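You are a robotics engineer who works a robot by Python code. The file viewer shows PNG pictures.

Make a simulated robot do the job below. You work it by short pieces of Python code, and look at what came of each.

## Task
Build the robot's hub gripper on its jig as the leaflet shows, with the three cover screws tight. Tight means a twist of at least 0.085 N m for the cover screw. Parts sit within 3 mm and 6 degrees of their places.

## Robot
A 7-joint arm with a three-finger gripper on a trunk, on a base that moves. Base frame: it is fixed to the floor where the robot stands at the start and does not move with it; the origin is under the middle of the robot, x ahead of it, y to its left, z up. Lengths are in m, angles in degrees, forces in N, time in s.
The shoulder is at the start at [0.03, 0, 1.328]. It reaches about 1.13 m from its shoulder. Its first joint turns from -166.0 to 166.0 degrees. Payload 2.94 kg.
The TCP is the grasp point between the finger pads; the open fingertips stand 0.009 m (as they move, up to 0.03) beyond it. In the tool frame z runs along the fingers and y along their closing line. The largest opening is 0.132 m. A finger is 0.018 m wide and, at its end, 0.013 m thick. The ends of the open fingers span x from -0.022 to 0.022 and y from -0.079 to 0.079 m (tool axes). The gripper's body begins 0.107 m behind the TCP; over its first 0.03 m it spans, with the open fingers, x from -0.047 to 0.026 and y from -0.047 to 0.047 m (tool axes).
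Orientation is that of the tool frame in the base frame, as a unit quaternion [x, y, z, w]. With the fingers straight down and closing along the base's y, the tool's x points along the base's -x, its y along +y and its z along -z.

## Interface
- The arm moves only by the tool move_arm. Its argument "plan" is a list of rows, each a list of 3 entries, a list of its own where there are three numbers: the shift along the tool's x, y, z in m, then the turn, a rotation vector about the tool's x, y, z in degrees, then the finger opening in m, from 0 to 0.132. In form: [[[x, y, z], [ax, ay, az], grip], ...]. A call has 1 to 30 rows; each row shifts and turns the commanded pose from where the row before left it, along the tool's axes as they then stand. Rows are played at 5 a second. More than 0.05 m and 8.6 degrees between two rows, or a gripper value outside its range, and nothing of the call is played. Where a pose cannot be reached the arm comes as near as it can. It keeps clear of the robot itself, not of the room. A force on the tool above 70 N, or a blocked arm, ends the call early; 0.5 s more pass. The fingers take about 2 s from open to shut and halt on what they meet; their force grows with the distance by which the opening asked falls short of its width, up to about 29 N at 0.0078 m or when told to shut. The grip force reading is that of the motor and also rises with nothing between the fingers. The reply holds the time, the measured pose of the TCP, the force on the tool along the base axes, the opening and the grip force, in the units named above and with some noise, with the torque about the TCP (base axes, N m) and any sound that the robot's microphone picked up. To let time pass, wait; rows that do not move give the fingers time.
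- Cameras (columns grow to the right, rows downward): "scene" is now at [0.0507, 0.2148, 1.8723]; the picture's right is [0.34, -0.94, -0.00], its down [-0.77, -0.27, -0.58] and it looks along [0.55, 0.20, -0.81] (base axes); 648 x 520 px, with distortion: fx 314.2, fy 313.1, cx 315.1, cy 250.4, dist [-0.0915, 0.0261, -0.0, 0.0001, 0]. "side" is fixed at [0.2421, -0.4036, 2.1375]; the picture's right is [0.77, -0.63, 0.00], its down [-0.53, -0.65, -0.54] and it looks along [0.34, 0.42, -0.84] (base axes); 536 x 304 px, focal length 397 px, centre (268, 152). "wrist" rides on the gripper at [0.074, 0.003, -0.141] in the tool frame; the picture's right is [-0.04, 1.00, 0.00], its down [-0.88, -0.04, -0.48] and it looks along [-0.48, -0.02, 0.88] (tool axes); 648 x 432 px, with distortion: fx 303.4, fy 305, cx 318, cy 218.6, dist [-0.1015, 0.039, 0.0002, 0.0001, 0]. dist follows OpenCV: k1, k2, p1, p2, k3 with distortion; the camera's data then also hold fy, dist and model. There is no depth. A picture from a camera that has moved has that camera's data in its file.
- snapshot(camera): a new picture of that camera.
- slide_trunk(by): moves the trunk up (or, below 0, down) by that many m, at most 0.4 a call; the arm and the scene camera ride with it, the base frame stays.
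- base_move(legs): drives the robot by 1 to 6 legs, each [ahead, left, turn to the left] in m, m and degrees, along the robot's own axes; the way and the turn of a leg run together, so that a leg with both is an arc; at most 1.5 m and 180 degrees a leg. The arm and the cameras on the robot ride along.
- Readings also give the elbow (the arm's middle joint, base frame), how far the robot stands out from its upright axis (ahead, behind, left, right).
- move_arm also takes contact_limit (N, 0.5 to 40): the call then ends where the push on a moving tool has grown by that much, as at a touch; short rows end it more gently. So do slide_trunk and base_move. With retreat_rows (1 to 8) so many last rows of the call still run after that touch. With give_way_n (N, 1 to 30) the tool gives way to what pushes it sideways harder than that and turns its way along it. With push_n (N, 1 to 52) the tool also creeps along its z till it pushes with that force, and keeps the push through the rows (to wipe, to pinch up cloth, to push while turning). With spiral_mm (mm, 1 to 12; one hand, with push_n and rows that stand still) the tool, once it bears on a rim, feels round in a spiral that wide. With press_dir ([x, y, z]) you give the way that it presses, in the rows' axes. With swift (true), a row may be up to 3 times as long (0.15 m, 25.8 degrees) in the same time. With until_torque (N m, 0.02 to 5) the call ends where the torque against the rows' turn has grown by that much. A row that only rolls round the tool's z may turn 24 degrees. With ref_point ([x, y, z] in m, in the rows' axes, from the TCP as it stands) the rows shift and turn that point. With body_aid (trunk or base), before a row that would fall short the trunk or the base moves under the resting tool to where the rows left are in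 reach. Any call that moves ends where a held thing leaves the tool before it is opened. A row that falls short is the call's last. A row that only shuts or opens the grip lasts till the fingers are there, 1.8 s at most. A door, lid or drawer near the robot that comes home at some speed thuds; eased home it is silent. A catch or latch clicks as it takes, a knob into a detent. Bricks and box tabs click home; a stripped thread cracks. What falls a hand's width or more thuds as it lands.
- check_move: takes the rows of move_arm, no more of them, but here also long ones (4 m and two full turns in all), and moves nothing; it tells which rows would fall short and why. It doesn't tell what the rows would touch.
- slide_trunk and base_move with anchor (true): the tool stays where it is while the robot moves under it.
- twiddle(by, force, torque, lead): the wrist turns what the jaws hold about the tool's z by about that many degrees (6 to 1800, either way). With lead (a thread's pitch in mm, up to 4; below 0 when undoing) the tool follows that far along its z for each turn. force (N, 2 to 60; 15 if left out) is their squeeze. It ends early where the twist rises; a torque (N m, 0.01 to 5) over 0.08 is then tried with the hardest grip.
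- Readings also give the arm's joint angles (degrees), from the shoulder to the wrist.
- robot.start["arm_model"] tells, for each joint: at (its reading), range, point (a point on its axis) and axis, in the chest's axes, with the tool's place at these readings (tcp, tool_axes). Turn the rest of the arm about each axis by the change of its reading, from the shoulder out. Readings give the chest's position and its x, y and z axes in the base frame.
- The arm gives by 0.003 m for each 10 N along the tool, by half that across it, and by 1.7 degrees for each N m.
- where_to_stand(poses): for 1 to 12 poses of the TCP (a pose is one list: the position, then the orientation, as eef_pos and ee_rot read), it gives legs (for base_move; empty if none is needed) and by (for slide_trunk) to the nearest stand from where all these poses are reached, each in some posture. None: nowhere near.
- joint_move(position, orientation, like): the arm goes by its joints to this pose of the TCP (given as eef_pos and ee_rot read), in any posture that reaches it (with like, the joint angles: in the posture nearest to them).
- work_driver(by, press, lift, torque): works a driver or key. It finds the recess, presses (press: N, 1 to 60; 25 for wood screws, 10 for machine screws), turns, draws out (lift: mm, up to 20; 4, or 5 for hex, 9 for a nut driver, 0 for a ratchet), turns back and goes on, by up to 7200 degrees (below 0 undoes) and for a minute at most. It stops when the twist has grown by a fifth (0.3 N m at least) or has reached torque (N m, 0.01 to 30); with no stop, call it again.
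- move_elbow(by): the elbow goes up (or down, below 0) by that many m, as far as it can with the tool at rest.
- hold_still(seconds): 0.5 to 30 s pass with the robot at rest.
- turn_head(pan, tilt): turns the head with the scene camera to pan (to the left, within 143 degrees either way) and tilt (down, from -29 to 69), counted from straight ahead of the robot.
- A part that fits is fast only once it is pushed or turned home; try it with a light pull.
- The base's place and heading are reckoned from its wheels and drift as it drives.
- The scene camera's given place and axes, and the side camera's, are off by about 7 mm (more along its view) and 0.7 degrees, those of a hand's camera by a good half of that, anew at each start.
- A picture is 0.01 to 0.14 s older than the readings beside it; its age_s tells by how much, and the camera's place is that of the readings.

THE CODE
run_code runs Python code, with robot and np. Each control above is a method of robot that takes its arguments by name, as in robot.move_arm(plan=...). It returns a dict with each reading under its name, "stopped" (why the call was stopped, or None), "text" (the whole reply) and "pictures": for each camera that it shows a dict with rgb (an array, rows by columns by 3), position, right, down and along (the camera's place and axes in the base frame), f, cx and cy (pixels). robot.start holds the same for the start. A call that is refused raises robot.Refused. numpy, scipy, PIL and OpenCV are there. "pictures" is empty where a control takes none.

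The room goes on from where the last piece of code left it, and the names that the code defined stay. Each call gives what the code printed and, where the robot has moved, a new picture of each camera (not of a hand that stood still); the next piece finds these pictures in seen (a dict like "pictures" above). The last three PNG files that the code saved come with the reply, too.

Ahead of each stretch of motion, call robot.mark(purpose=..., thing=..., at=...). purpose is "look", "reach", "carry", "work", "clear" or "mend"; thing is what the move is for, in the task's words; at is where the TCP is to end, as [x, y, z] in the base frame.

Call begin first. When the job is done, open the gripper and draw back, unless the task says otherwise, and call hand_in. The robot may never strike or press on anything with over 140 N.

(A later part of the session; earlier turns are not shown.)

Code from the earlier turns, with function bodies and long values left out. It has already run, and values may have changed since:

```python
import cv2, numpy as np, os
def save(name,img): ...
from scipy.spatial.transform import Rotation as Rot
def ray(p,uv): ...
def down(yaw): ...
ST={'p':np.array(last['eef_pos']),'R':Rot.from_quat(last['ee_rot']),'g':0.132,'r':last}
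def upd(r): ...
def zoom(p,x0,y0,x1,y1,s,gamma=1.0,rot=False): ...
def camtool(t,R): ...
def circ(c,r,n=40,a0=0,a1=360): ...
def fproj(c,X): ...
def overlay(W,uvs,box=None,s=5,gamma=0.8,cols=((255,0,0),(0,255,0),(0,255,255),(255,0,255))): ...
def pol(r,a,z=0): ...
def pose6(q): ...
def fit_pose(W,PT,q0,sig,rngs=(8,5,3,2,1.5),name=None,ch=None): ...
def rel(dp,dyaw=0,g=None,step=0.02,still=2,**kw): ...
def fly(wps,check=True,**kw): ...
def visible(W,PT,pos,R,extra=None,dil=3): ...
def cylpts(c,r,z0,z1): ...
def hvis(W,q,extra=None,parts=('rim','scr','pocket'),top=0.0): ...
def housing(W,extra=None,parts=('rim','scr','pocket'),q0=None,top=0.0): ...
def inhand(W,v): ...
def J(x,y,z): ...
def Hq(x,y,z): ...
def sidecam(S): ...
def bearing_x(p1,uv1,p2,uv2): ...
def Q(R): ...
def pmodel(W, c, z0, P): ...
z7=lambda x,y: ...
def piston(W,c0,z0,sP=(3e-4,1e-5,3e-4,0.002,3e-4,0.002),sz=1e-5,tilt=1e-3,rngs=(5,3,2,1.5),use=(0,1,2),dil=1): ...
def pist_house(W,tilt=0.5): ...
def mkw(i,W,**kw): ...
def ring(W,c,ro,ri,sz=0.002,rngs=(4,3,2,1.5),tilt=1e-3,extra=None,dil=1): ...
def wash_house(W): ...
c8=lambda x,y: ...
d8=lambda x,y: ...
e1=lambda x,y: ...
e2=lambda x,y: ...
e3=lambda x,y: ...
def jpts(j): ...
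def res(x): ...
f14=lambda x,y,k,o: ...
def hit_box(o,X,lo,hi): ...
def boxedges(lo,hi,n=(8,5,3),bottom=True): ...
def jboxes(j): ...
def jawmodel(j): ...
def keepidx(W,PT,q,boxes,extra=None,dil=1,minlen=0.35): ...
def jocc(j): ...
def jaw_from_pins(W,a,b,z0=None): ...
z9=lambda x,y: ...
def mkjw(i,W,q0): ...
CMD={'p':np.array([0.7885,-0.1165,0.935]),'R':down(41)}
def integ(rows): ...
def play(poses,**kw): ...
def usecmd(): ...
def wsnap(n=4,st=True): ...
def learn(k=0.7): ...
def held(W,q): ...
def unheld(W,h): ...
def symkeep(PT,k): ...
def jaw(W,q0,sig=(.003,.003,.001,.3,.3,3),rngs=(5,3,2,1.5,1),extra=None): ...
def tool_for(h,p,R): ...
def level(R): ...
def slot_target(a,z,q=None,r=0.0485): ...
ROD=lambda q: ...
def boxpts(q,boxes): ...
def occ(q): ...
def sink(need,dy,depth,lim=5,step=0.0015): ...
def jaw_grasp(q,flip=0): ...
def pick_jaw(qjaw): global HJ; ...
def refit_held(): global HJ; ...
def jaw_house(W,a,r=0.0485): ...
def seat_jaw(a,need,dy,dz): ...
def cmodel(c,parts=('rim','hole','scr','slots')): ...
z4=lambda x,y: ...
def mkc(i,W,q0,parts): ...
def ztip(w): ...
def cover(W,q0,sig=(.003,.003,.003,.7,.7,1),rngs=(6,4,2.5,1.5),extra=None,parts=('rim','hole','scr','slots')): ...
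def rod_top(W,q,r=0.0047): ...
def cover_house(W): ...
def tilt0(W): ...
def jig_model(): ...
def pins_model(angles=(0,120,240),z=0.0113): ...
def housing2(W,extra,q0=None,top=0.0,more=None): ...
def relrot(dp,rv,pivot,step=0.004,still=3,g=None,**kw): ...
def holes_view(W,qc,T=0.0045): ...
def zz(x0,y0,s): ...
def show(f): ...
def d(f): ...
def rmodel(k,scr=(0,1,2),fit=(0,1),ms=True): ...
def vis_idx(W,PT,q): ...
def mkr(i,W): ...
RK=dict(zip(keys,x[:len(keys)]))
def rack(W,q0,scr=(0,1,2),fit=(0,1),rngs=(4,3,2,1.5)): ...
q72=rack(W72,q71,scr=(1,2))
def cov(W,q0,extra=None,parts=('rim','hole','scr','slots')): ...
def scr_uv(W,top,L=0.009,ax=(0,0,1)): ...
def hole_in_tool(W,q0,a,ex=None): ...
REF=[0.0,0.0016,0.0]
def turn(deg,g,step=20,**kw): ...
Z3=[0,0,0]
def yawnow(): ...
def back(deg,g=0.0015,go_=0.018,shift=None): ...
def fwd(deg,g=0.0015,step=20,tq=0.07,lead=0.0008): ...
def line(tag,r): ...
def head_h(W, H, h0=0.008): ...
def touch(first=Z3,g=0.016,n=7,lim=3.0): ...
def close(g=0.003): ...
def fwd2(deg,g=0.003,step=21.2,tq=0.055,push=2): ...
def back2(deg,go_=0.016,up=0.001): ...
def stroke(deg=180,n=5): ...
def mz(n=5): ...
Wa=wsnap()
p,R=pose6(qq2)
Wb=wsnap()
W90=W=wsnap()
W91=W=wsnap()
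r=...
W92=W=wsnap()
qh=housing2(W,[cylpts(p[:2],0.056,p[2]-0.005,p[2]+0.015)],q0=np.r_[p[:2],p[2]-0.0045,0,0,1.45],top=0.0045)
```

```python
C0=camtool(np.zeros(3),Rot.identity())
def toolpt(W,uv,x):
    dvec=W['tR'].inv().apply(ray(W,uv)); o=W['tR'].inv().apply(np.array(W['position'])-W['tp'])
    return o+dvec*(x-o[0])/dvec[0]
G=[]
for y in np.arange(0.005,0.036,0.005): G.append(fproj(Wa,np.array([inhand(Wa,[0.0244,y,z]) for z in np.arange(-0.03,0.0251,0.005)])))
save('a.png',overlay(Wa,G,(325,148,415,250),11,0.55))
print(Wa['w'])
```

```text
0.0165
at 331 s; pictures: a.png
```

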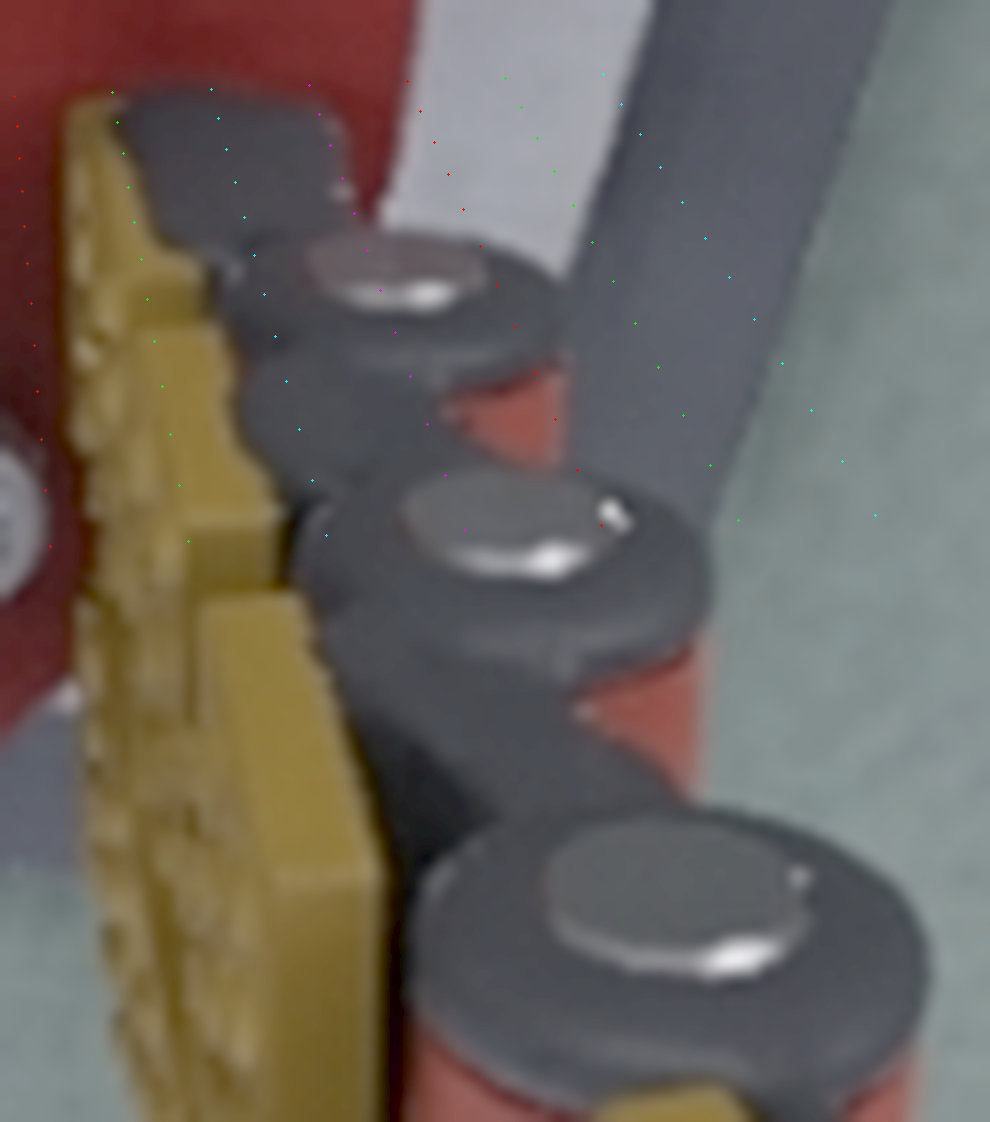

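```python
QRK=q72.copy()
def rackpt(y,z,q=None):
    p,R=pose6(np.r_[(QRK if q is None else q)[:3],0,0,(QRK if q is None else q)[5]]); return p+R.apply([0,y,z])
HT=np.array([0.0024,0.0003,0.0176])
Rt=down(20)
pg=rackpt(0.04,RK['hh'])-Rt.apply(HT)
robot.mark(purpose='clear',thing='cover screw',at=[round(float(v),4) for v in ST['p']+[0,0,0.045]])
r=robot.move_arm(plan=[[Z3,Z3,0.016]]); upd(r); ST['g']=0.016
robot.mark(purpose='reach',thing='cover screw',at=[round(float(v),4) for v in pg])
p0=ST['p'].copy()
r=fly([(p0+[0,0,0.055],ST['R'],0.016),(np.array([0.775,0.29,1.015]),down(0),0.024),(np.r_[pg[:2],0.975],Rt,0.024),(pg+[0,0.002,0.014],Rt,0.024)],rad=0.03)
W93=W=wsnap()
qr=rack(W,QRK+[0,0,0,0,0,0],scr=(1,2),rngs=(7,5,3,2,1.5))
p,R=pose6(qr); h=p+R.apply([0,0.04,RK['hh']]); q=ring(W,h,0.005,None,sz=1e-5,rngs=(3,2,1.5),dil=0); print(held(W,q)[0]*1000)
save('a.png',overlay(W,[rack.uv,ring.uv],(100,100,460,300),4,0.7))
```

```text
17 rows
t 336.2 p [0.8018, 0.1053, 0.9132] ypr [19.81  0.04  0.23] F [-0.6, 0.4, -0.4] M [0.01, 0.02, 0.02] w 0.024 gf 0.0 J [22.2, 41.8, 32.9, 72.9, 0.5, 32.2, -42.5] stop: None
   > mean force: [-0.01, 0.06, -0.08]
   > joints allow a turn about the tool's z of: [210.0, -130.0]
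  tcp [0.8014 0.105  0.915 ] (read [0.8016 0.1051 0.9133] ) ypr [19.94  0.09  0.26] F [0.7, 0.1, 0.3] w 0.024
  meas-cmd [-112.6926 -149.5879   -5.766 ] [ -0.0888   0.5487 -33.5912]
   edges 216 of 218 median |res| 0.16 px
  rack [ 0.8007  0.0638  0.8743 -0.4068  0.2887  1.6024]
   edges 48 of 48 median |res| 0.09 px
  ring [ 0.7997  0.1039  0.8836 -0.     -0.    ]
[ 2.0044 -0.6277 31.4311]
at 337 s; pictures: scene, wrist, side, a.png
```

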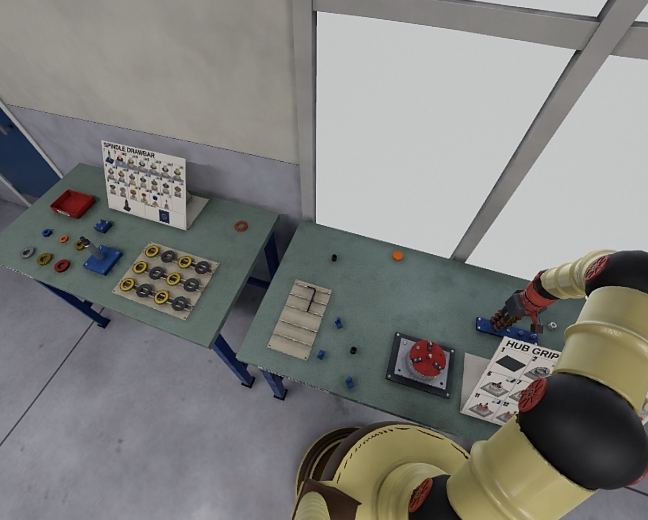

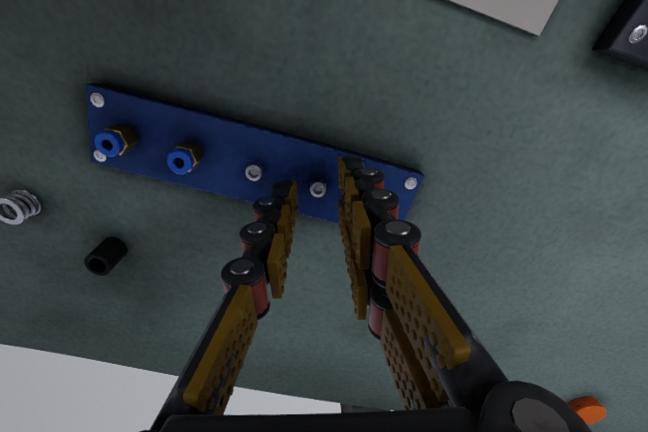

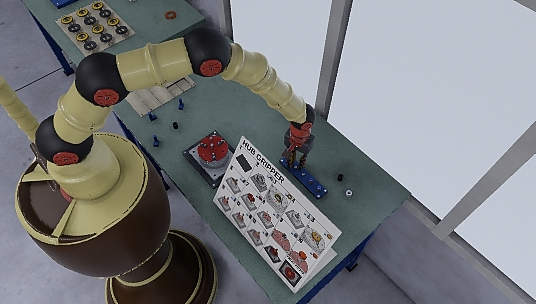

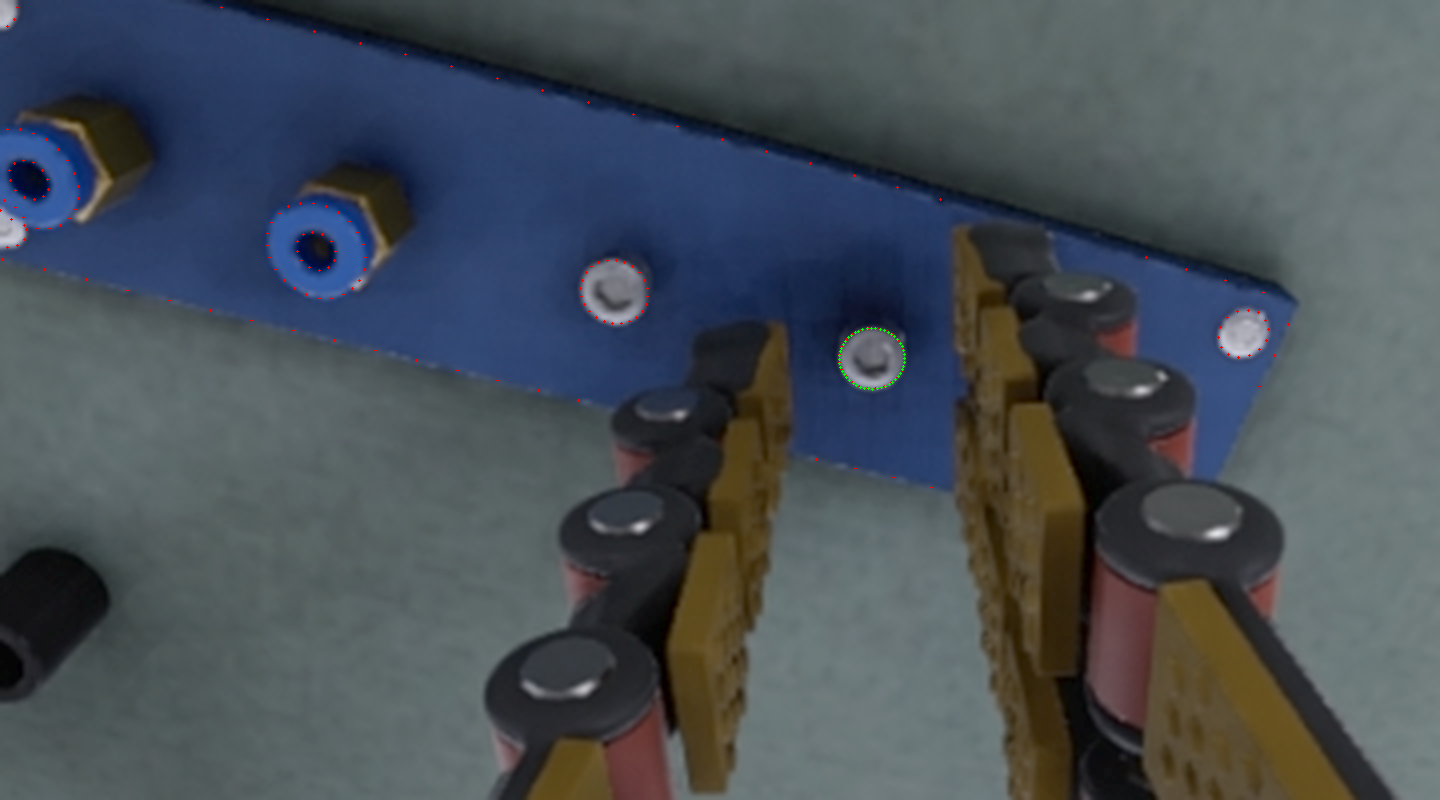

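```python
def resetcmd(): CMD['p']=ST['p'].copy(); CMD['R']=ST['R']
resetcmd()
HT=np.array([0.0024,0.0006,0.0176])
def pick_screw(W,q,yidx,scr):
    dp=W['tR'].apply(held(W,q)[0]-HT)
    r=rel(dp,g=0.02,step=0.005,still=1)
    Wn=wsnap(); qr=rack(Wn,QRK,scr=scr,rngs=(5,3,2,1.5)); p,R=pose6(qr); h=p+R.apply([0,yidx,RK['hh']])
    q=ring(Wn,h,0.005,None,sz=1e-5,rngs=(3,2,1.5),dil=0); e=held(Wn,q)[0]-HT; print('left',e*1000)
    e=np.where(np.abs(e)>0.0005,e,0)
    p1=ST['p']+Wn['tR'].apply(e)
    r=play([(p1,ST['R'],0.003)]*3)
    Wn=wsnap(); qr=rack(Wn,QRK,scr=scr[1:],rngs=(5,3,2,1.5)); p,R=pose6(qr); h=p+R.apply([0,yidx,RK['hh']])
    hv=Wn['tR'].inv().apply(h-Wn['tp']); print('head top in tool',hv*1000)
    return Wn,hv
W94,hv=pick_screw(W93,q,0.04,(1,2))
save('b.png',np.hstack([overlay(W94,[],(300,168,336,212),18,0.6),overlay(W94,[scr_uv(W94,[0.0024,0.0009,hv[2]])],(300,168,336,212),18,0.6)]))
```

```text
t 338.1 p [0.802, 0.1039, 0.9015] ypr [19.81  0.3   0.41] F [-0.3, 0.0, -0.7] M [-0.01, -0.01, 0.01] w 0.0196 gf 0.0 J [22.3, 43.4, 33.0, 71.9, 0.7, 31.8, -42.6] stop: None
   > joints allow a turn about the tool's z of: [210.0, -130.0]
  tcp [0.8032 0.1035 0.9016] (read [0.8028 0.1037 0.9017] ) ypr [19.76  0.16  0.32] F [0.3, 0.3, 0.0] w 0.0196
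  meas-cmd [ 1.0272 -0.5223  0.4713] [ 0.0556  0.0716 -0.1736]
   edges 214 of 217 median |res| 0.14 px
  rack [ 0.801   0.0631  0.8743 -0.428   0.2894  1.4246]
   edges 48 of 48 median |res| 0.08 px
  ring [ 0.8002  0.1033  0.8835  0.     -0.    ]
left [0.5354 0.0366 0.4976]
t 340.9 p [0.8033, 0.1036, 0.9012] ypr [19.7  -0.21  0.15] F [0.6, -0.1, 1.3] M [0.04, -0.02, 0.04] w 0.005 gf 24.6 J [22.3, 43.3, 33.1, 72.0, 0.5, 31.3, -42.5] stop: None
   > mean force: [0.51, 0.1, 1.86]
   > joints allow a turn about the tool's z of: [210.0, -130.0]
  tcp [0.8031 0.1034 0.9019] (read [0.8033 0.1036 0.9012] ) ypr [19.8  -0.08  0.07] F [0.2, 0.3, 2.5] w 0.005
  meas-cmd [ 1.4144 -0.495   0.7754] [-0.1909 -0.174  -0.1343]
   edges 194 of 196 median |res| 0.15 px
  rack [ 0.8009  0.0636  0.8744 -0.4147  0.3007  1.4847]
head top in tool [ 2.927   1.315  18.2288]
at 341 s; pictures: scene, wrist, side, b.png
```

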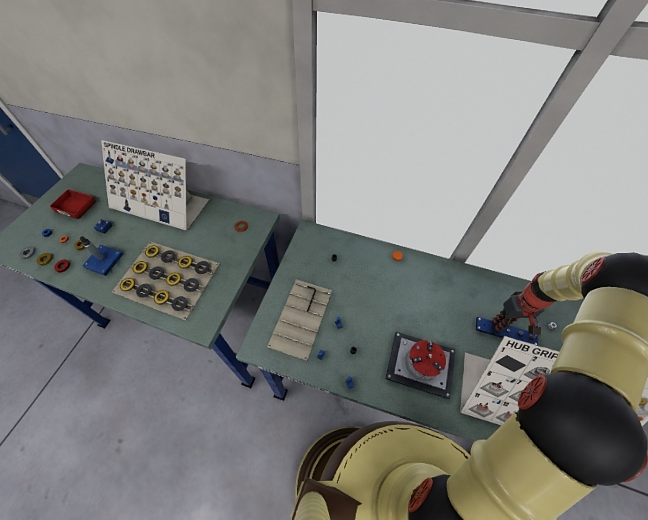

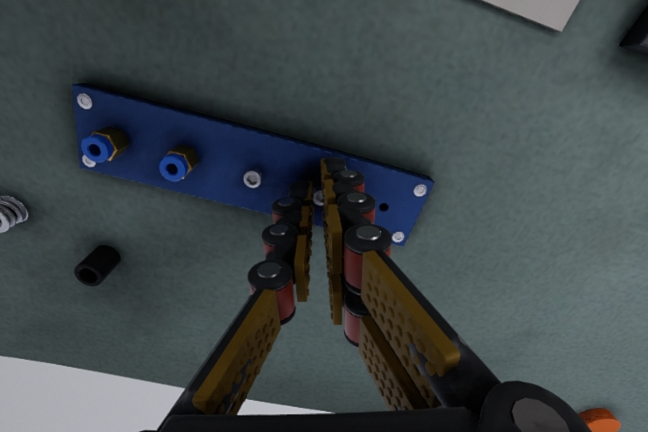

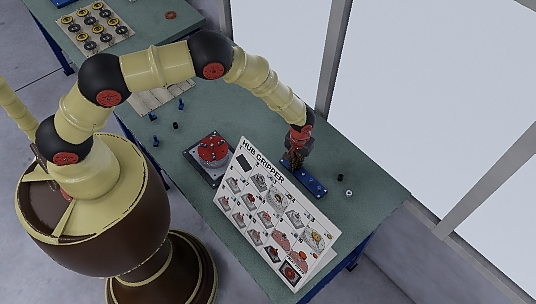

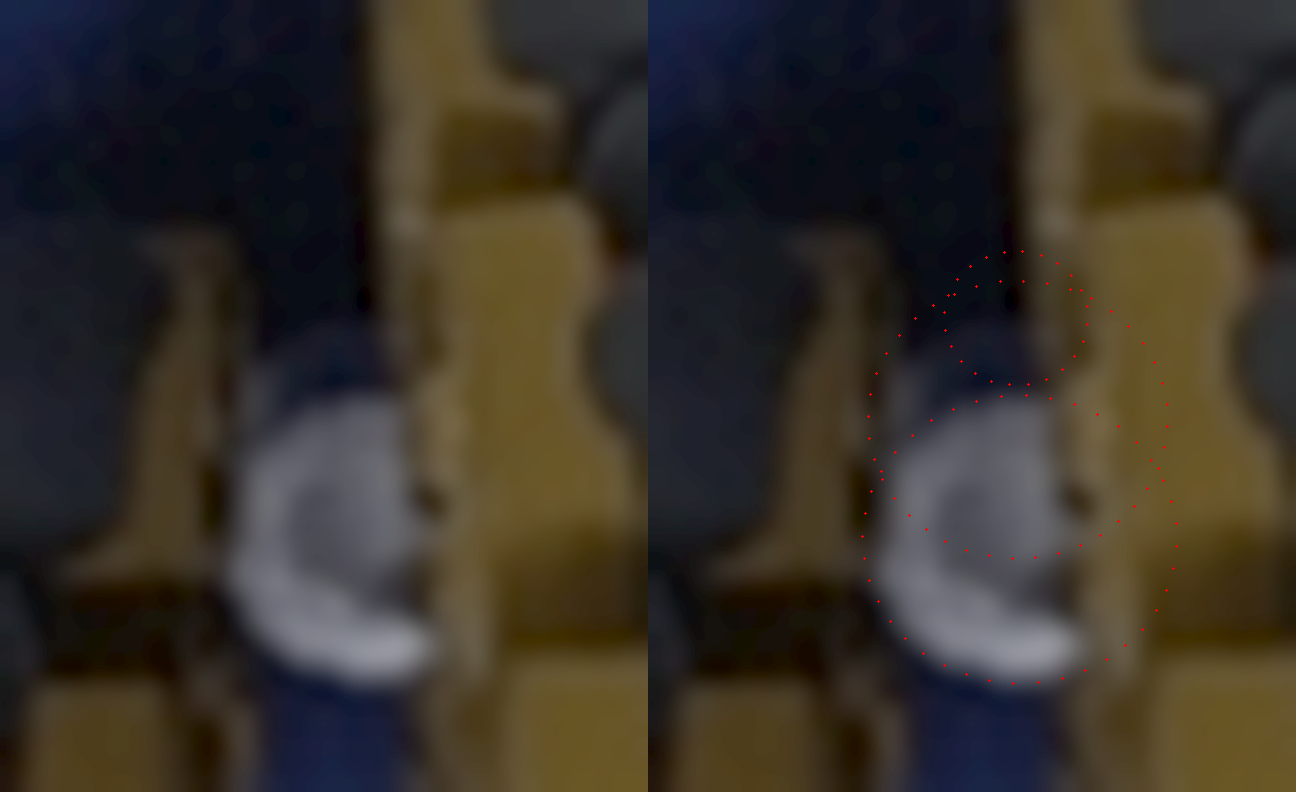

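```python
QC=np.array([0.5950,0.3285,0.9394,0,0,1.45])   # cover top, mean over camera sides
def hole_hover(a,yaw,hv,gap=0.006):
    pc,Rc=pose6(QC); H=pc+Rc.apply(pol(0.0412,a))+down(yaw).apply([0.0024,-0.0004,0])
    return H+[0,0,gap]-down(yaw).apply([0.0024,0.0011,hv[2]+0.0196])
Rt=down(150); ph=hole_hover(180,150,hv); print(ph)
robot.mark(purpose='carry',thing='cover screw',at=[round(float(v),4) for v in ph-[0,0,0.015]])
p0=ST['p'].copy(); g=0.003
r=fly([(p0+[0,0,0.07],ST['R'],g),(np.array([0.78,0.30,1.02]),down(80),g),(np.r_[ph[:2],1.022],Rt,g),(ph,Rt,g)],rad=0.025)
W95=W=wsnap()
def cover0(W): return np.r_[QC[:2]+W['tR'].apply([0.0024,-0.0004,0])[:2],QC[2:]]
SCREWS=[60]
def scr_occ(q): 
    p,R=pose6(q); return [cylpts((p+R.apply(pol(0.0412,a)))[:2],0.0055,p[2],p[2]+0.0065) for a in SCREWS]
q0=cover0(W); qq2,HB,h1,h2_=hole_in_tool(W,q0,180,scr_occ(q0))
hole=fproj(W,circ(HB,0.003,30)[0])
save('a.png',overlay(W,[cover.uv],(200,0,440,240),4,0.7))
save('b.png',np.hstack([overlay(W,[],(300,168,336,212),18,0.6),overlay(W,[scr_uv(W,[0.0024,0.0011,hv[2]]),hole],(300,168,336,212),18,0.6)]))
```

```text
[0.5546 0.3288 0.9832]
25 rows
t 347.1 p [0.5508, 0.3296, 0.9819] ypr [149.87   0.08   0.14] F [-1.4, 0.6, -0.6] M [0.02, 0.02, 0.01] w 0.005 gf 25.2 J [2.8, 4.5, 48.8, 116.1, 1.3, 10.4, -153.9] stop: None
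   > mean force: [0.11, 0.09, -0.31]
   > joints allow a turn about the tool's z of: [320.0, -20.0]
  tcp [0.5507 0.3291 0.9834] (read [0.5509 0.3296 0.9818] ) ypr [149.9   -0.05   0.18] F [0.2, -0.4, 0.2] w 0.005
  meas-cmd [-2.2112  0.7141 -0.5791] [-0.0084 -0.2251 -0.2382]
   edges 135 of 135 median |res| 0.37 px
  cover [ 0.5976  0.3287  0.9405  0.124  -0.2823  0.9243]
   edges 68 of 68 median |res| 0.19 px
   edges 68 of 68 median |res| 0.18 px
  housing [ 0.5971  0.3286  0.9346  0.2506 -0.3932  1.4578] sd [0.0002 0.0002 0.0002 0.0969 0.0972 0.0471]
  hole (cover) [ 5.584  -1.8332 43.1111]  (flange) [ 5.3906 -1.1251 44.5979]
at 348 s; pictures: scene, wrist, side, a.png, b.png
```

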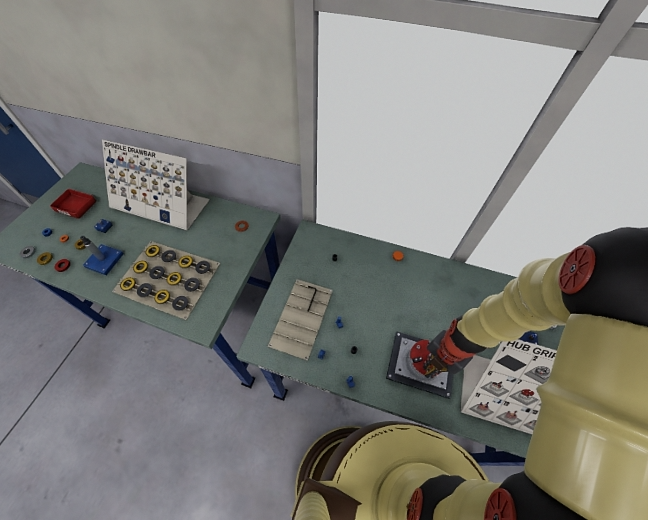

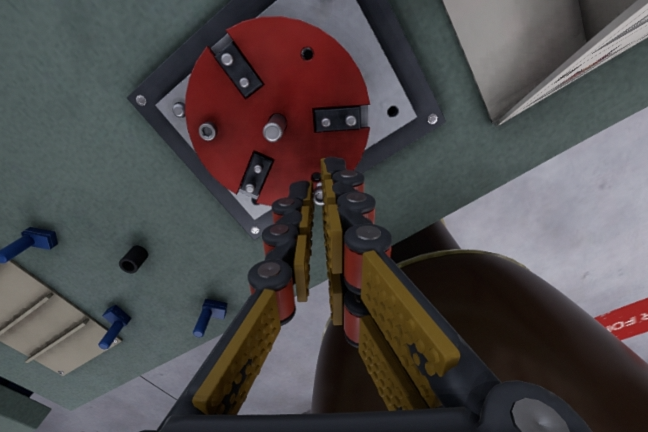

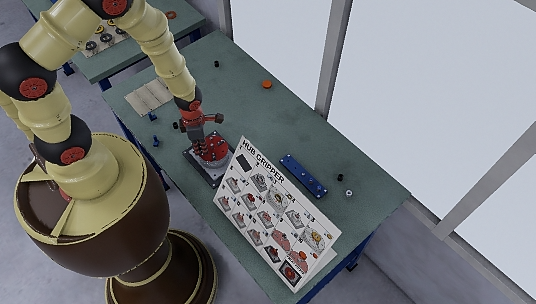

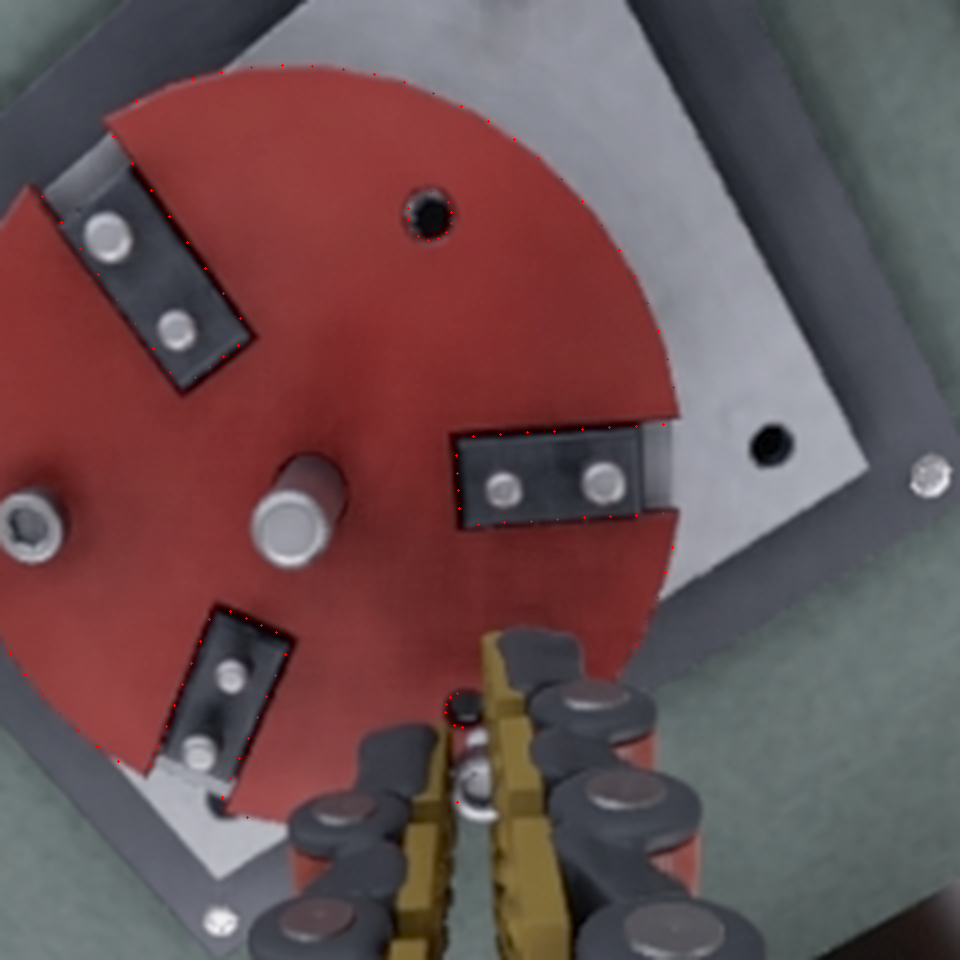

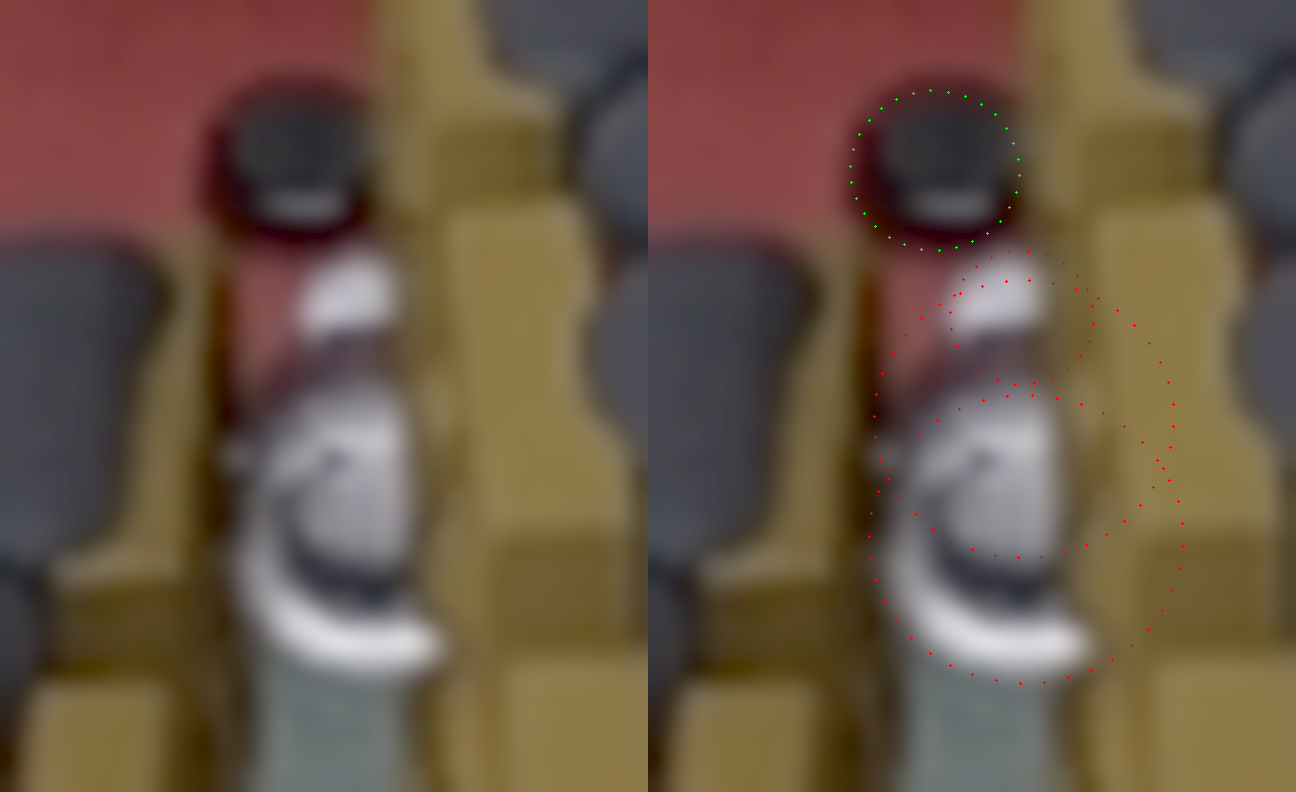

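```python
dp=W['tR'].apply([0.0030,-0.00275,0.003])
r=rel(dp,step=0.003,still=2)
W96=W=wsnap()
qq2,HB,h1,h2_=hole_in_tool(W,qq2,180,scr_occ(qq2))
hole=fproj(W,circ(HB,0.003,30)[0])
save('b.png',np.hstack([overlay(W,[],(300,168,336,212),18,0.6),overlay(W,[scr_uv(W,[0.0025,0.0012,hv[2]]),hole],(300,168,336,212),18,0.6)]))
```

```text
t 348.6 p [0.5564, 0.3299, 0.9789] ypr [149.87   0.08   0.14] F [0.2, 0.1, -0.2] M [0.01, -0.01, 0.02] w 0.005 gf 25.2 J [2.7, 5.3, 49.0, 115.3, 1.1, 10.3, -153.6] stop: None
   > mean force: [0.14, -0.01, 0.25]
   > joints allow a turn about the tool's z of: [320.0, -20.0]
  tcp [0.5547 0.3289 0.9786] (read [0.5566 0.3299 0.9789] ) ypr [149.89  -0.03   0.14] F [-0.5, -0.3, -0.2] w 0.005
  meas-cmd [-2.1158 -0.3938 -2.3814] [-0.0542 -0.2064 -0.2427]
   edges 130 of 130 median |res| 0.29 px
  cover [ 0.5972  0.3278  0.9394  0.2423 -0.3717  0.7236]
   edges 68 of 68 median |res| 0.19 px
   edges 68 of 68 median |res| 0.18 px
  housing [ 0.5968  0.3278  0.9334  0.2466 -0.3972  1.4182] sd [0.0001 0.0001 0.0002 0.0944 0.0963 0.0478]
  hole (cover) [ 1.9176  0.8453 39.4704]  (flange) [ 1.8807  1.5501 40.9157]
at 349 s; pictures: scene, wrist, side, b.png
```

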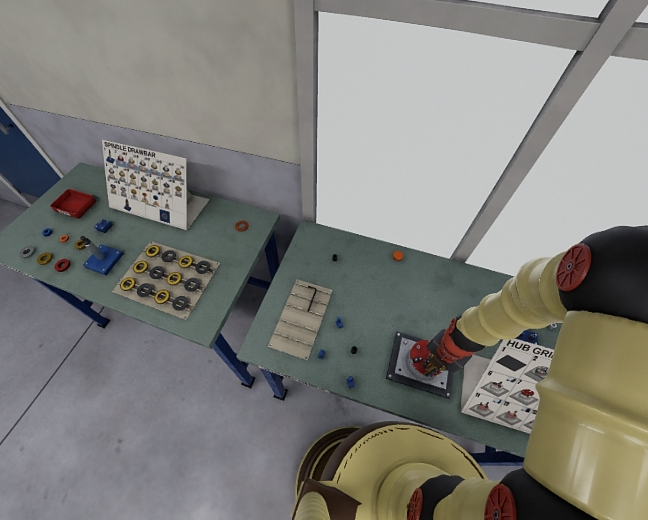

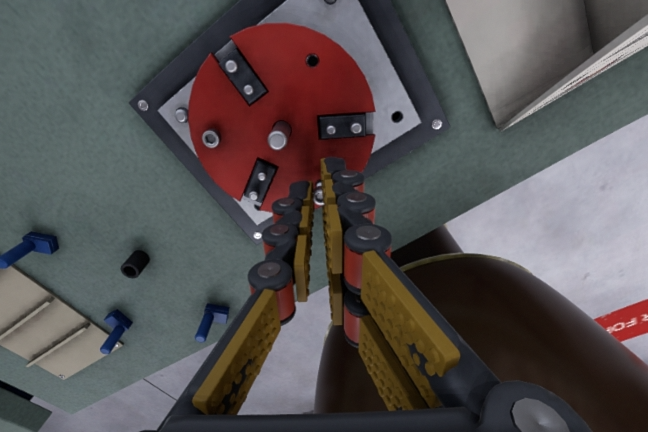

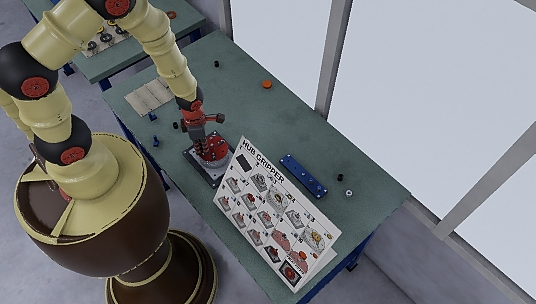

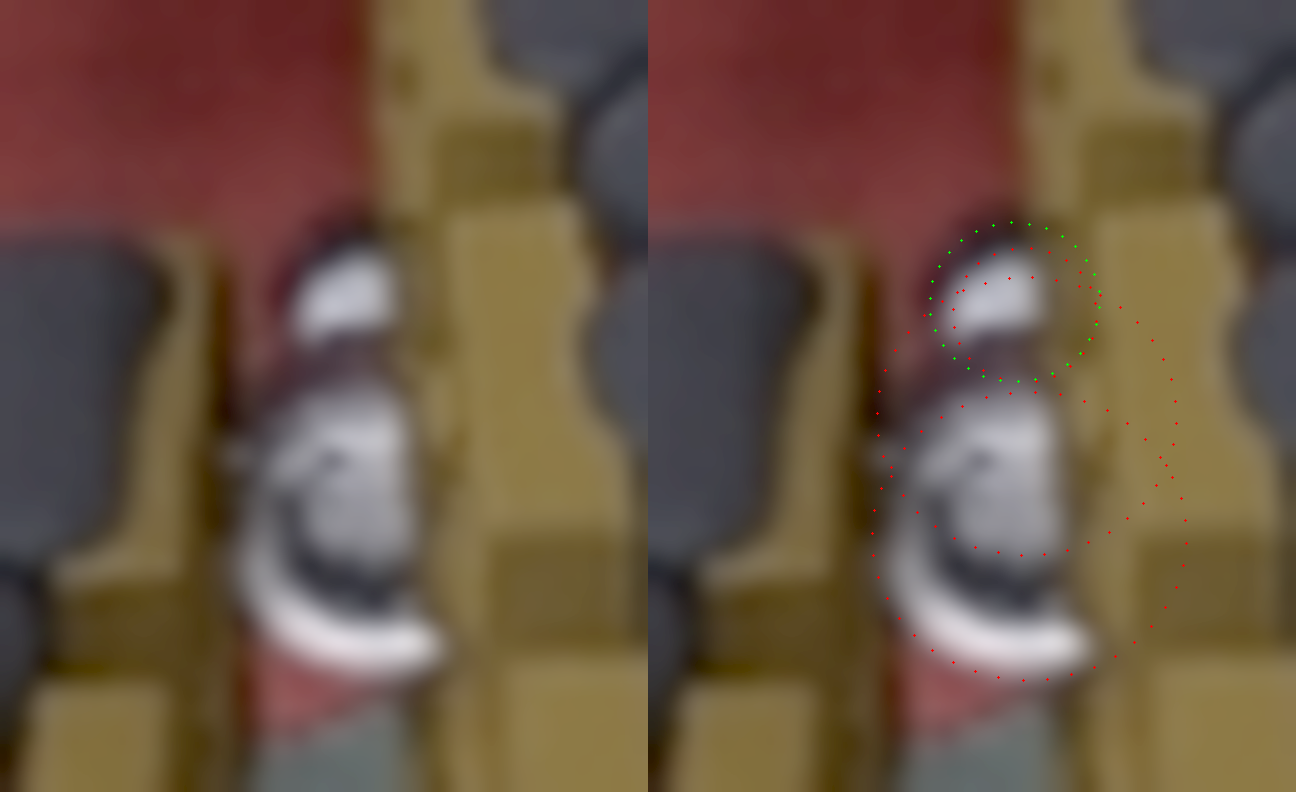

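```python
need=W['tR'].apply([-0.0005,-0.0001,0]); need[2]=0
r=sink(need,0,0.0125,lim=4,step=0.0013)
W97=W=wsnap()
qq2,HB,h1,h2_=hole_in_tool(W,qq2,180,scr_occ(qq2))
hole=fproj(W,circ(HB,0.003,30)[0])
save('b.png',np.hstack([overlay(W,[],(300,168,336,212),18,0.6),overlay(W,[scr_uv(W,[0.0025,0.0012,hv[2]]),hole],(300,168,336,212),18,0.6)]))
```

```text
t 351.9 p [0.5564, 0.3293, 0.9677] ypr [149.87   0.08   0.14] F [0.2, 1.1, 1.2] M [-0.02, 0.0, 0.0] w 0.005 gf 24.5 J [2.7, 6.5, 49.8, 114.5, 1.3, 9.1, -153.8] stop: stopped in row 11: the force on the tool changed by as much as was asked; the commanded pose now lies on the row's line, as far along as the tool got
   > joints allow a turn about the tool's z of: [320.0, -20.0]
   > stopped in row 11: the force on the tool changed by as much as was asked; the commanded pose now lies on the row's line, as far along as the tool got
  tcp [0.5546 0.3288 0.9689] (read [0.5564 0.3293 0.9677] ) ypr [149.85   0.05   0.18] F [-0.5, 1.2, 1.8] w 0.005
  meas-cmd [-1.7538 -0.801   1.183 ] [-0.0146 -0.1269 -0.2814]
   edges 129 of 130 median |res| 0.36 px
  cover [ 0.598   0.3276  0.94    0.2841 -0.3502  0.6295]
   edges 67 of 67 median |res| 0.17 px
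   edges 66 of 66 median |res| 0.16 px
  housing [ 0.5976  0.3276  0.9339  0.2452 -0.4037  1.3723] sd [0.0002 0.0001 0.0002 0.0961 0.0965 0.0465]
  hole (cover) [ 2.7934  0.4663 29.0813]  (flange) [ 2.6959  1.201  30.7864]
at 352 s; pictures: scene, wrist, side, b.png
```

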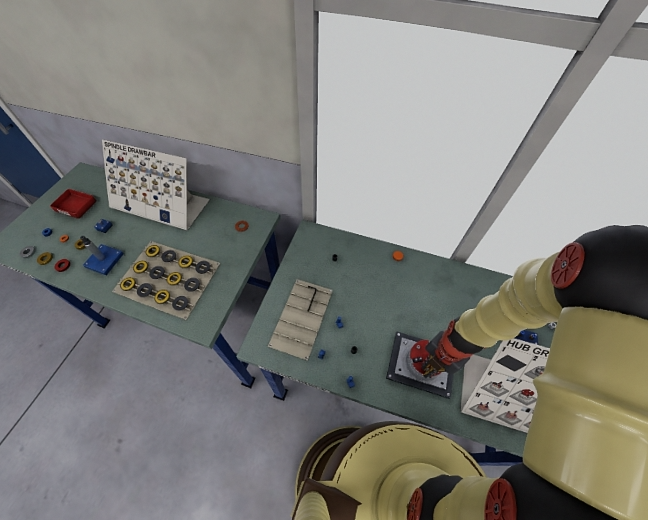

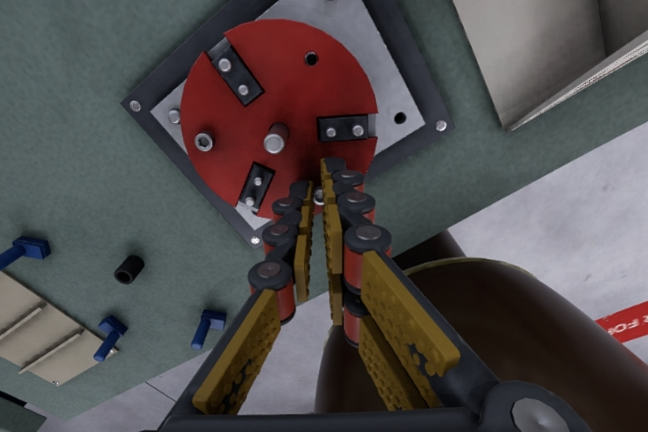

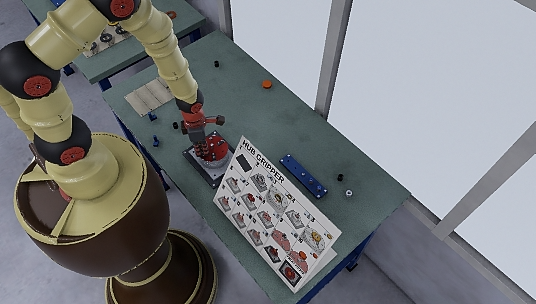

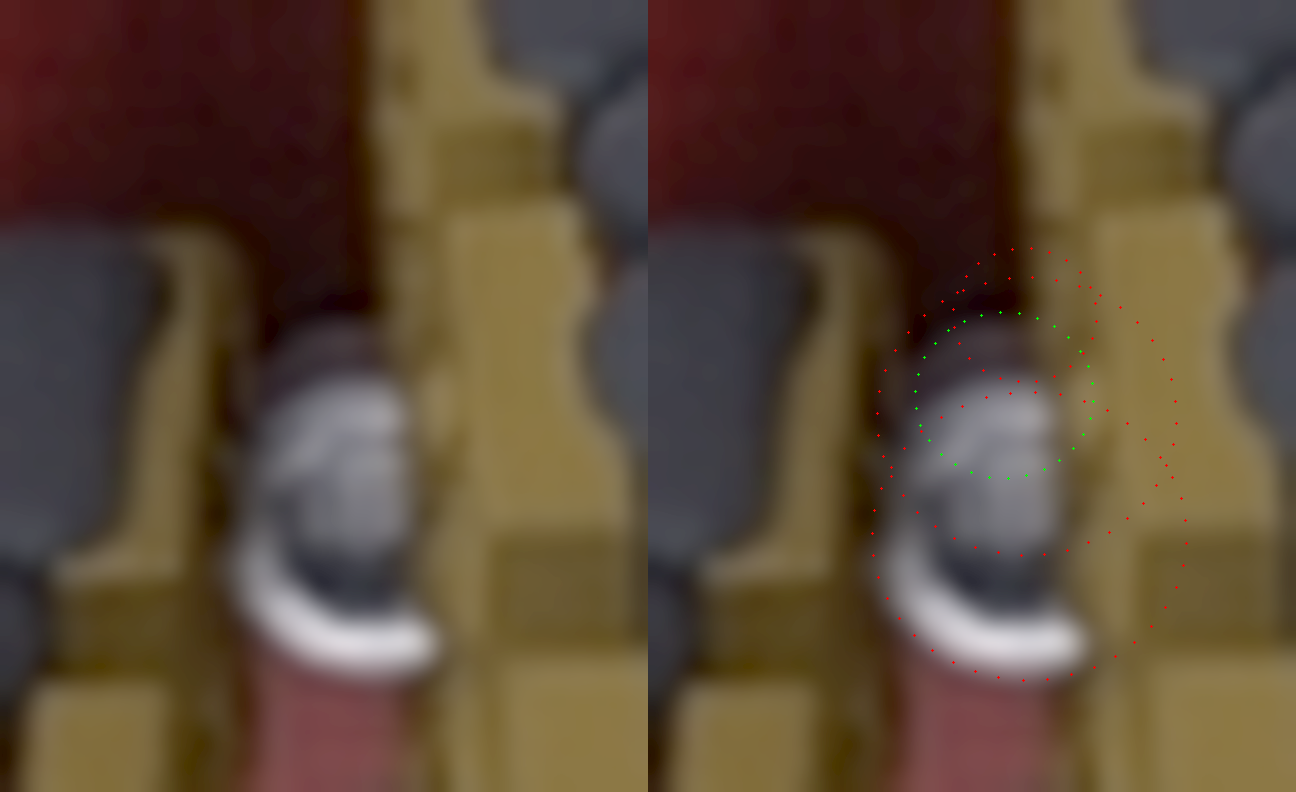

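```python
robot.mark(purpose='work',thing='cover screw',at=[round(float(v),4) for v in ST['p']-[0,0,0.004]])
REF=[0.0,0.0018,0.0]
r=fwd2(300,g=0.003,step=20,tq=0.1,push=3)
if not r['stopped']:
    r=back2(300,up=0.0005)
    W98=W=wsnap()
    qq2,HB,h1,h2_=hole_in_tool(W,qq2,180,scr_occ(qq2)); hh=head_h(W,HB,0.009)
    save('b.png',overlay(W,[head_h.uv],(280,150,360,240),10,0.6))
```

```text
fwd   t 356.3 p [0.5538, 0.3295, 0.9677] yaw -150.5 F [0.2, 2.0, 5.3] M [0.04, -0.08, 0.03] w 0.0046 gf 25.0 None 
back  t 361.0 p [0.5543, 0.3291, 0.9672] yaw 150.2 F [0.1, 0.2, -0.6] M [0.04, 0.01, 0.01] w 0.0161 gf 0.0 None 
  tcp [0.5535 0.3283 0.9675] (read [0.5542 0.329  0.9672] ) ypr [149.96   0.14  -0.  ] F [-0.3, 0.0, 0.7] w 0.0161
  meas-cmd [-2.9437 -1.3536 -0.2435] [-0.1942 -0.0382 -0.1781]
   edges 138 of 139 median |res| 0.30 px
  cover [ 0.5971  0.3276  0.9401  0.2805 -0.3557  0.7147]
   edges 67 of 67 median |res| 0.18 px
   edges 66 of 66 median |res| 0.17 px
  housing [ 0.5967  0.3276  0.9341  0.2364 -0.3954  1.4459] sd [0.0002 0.0001 0.0002 0.0959 0.0963 0.0464]
  hole (cover) [ 2.7859 -0.2787 27.6587]  (flange) [ 2.639   0.4672 29.0982]
   edges 40 of 40 median |res| 0.11 px
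  head [-0.2946 -0.4388 10.0529]
at 361 s; pictures: scene, wrist, side, b.png
```

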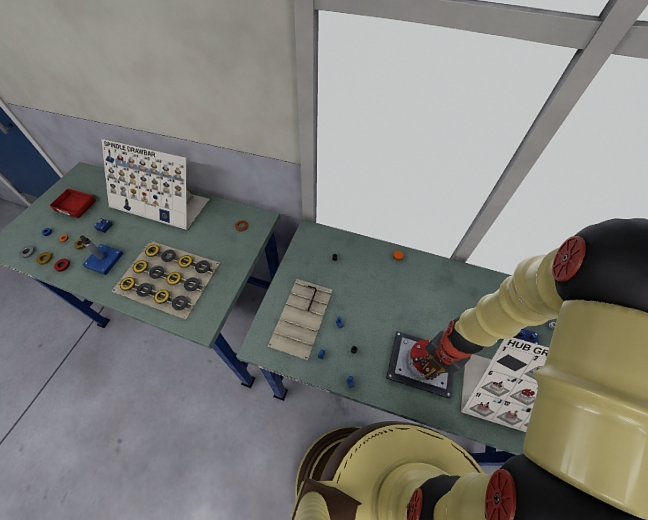

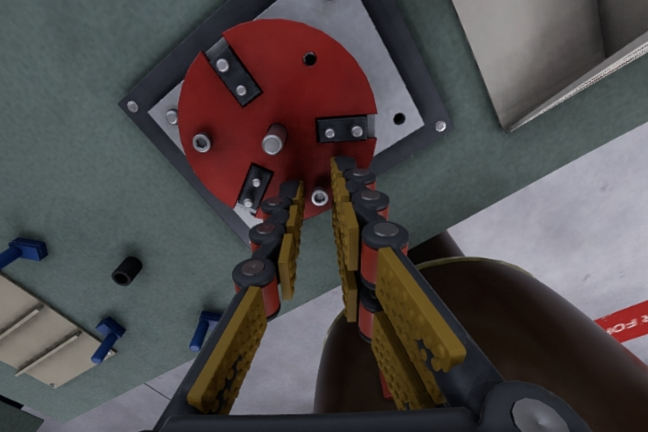

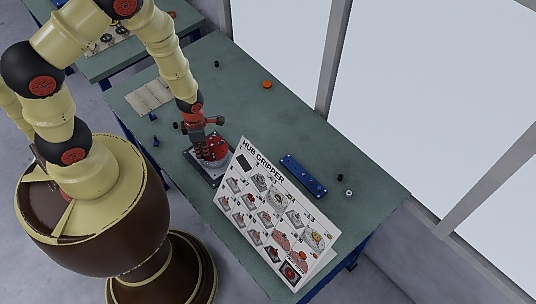

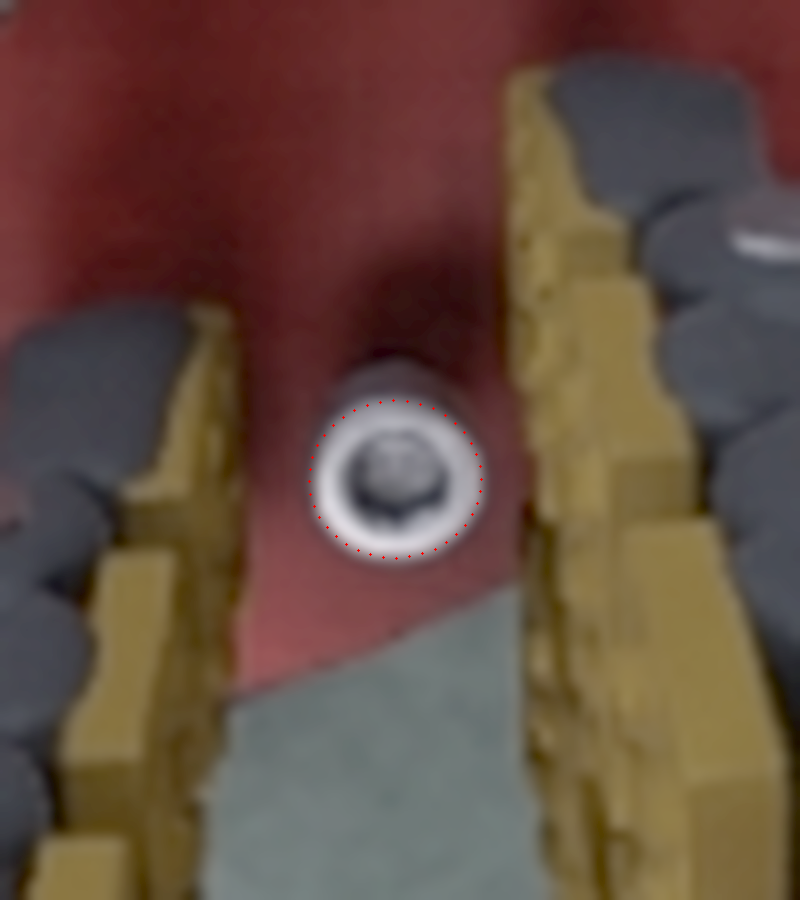

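```python
def regrip(W,H,hh,g=0.003,zmin=0.0256):
    q=head_h.q; top=W['tR'].inv().apply(q-W['tp']); cz=W['tR'].inv().apply(H-W['tp'])[2]
    dz=min(top[2]-0.0176,cz-zmin)
    e=np.array([top[0]-0.0025,top[1]-0.0011,dz]); e=np.where(np.abs(e)>0.0004,e,0)
    print('  top',top*1000,'cover z',cz*1000,'trim',e*1000)
    rows=([[list(map(float,e)),Z3,ST['g']]] if np.any(e) else [])+[[Z3,Z3,g],[Z3,Z3,g]]
    r=robot.move_arm(plan=rows); upd(r); ST['g']=g; line('close',r); return r
def head_h(W,H,h0=0.008):
    PT=visible(W,circ((0,0,0),0.0049,40),H+[0,0,h0],Rot.identity(),None,0)
    q=fit_pose(W,PT,np.r_[H+[0,0,h0],0,0,0],(0.0002,0.0002,0.004,.001,.001,.001),(3,2,1.5)); head_h.uv=fit_pose.uv; head_h.q=q[:3]
    print('  head',(q[:3]-H)*1000); return q[2]-H[2]
import contextlib,io
def look(a,hh):
    global qq2
    with contextlib.redirect_stdout(io.StringIO()):
        W=wsnap(); qq2,H,h1,h2_=hole_in_tool(W,qq2,a,scr_occ(qq2)); hh=head_h(W,H,hh)
    print('  head height %.2f'%(hh*1000)); return W,H,hh
def run_down(W,H,hh,a,deg,n):
    for i in range(n):
        r=regrip(W,H,hh)
        if r['width']<0.004: return W,H,hh,'lost'
        r=fwd(deg,g=0.003,step=21.5,tq=0.06,lead=0.001); line('fwd  ',r)
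        if r['stopped']: return W,H,hh,r['stopped']
        r=back2(deg,up=0.0)
        W,H,hh=look(a,hh-deg/360*0.001)
    return W,H,hh,None
hh=head_h(W,HB,0.01)
W,HB,hh,s=run_down(W,HB,hh,180,300,2); print(s)
save('b.png',overlay(W,[head_h.uv],(280,150,360,240),10,0.6))
```

```text
edges 40 of 40 median |res| 0.11 px
  head [-0.2873 -0.4384 10.08  ]
  top [ 2.7363  0.2571 17.5794] cover z 27.65873416126447 trim [ 0.     -0.8429  0.    ]
close t 362.5 p [0.5543, 0.3299, 0.9666] yaw 149.9 F [0.3, -0.6, 0.4] M [-0.04, 0.02, 0.01] w 0.0055 gf 18.4 None 
fwd   t 365.7 p [0.5531, 0.3305, 0.9673] yaw -150.1 F [-0.4, 0.1, 5.7] M [-0.1, 0.08, 0.03] w 0.0049 gf 27.6 None 
back  t 370.5 p [0.555, 0.3296, 0.967] yaw 150.3 F [0.1, 0.5, 0.5] M [0.02, 0.01, 0.02] w 0.0161 gf 0.1 None 
  head height 9.32
  top [ 2.2511  1.7282 17.9012] cover z 27.216478653269043 trim [0.     0.6282 0.    ]
close t 372.7 p [0.5546, 0.331, 0.9665] yaw 150.1 F [-0.4, -0.7, 0.3] M [0.04, 0.04, -0.01] w 0.0053 gf 27.7 None 
fwd   t 376.2 p [0.5525, 0.3296, 0.9657] yaw -149.9 F [-1.6, 3.3, 1.6] M [0.16, 0.03, -0.01] w 0.0047 gf 27.9 None 
back  t 380.7 p [0.5553, 0.3309, 0.9664] yaw 150.1 F [0.2, -0.3, 0.3] M [-0.01, -0.01, 0.0] w 0.0161 gf 0.0 None 
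  head height 8.39
None
at 381 s; pictures: scene, wrist, side, b.png
```

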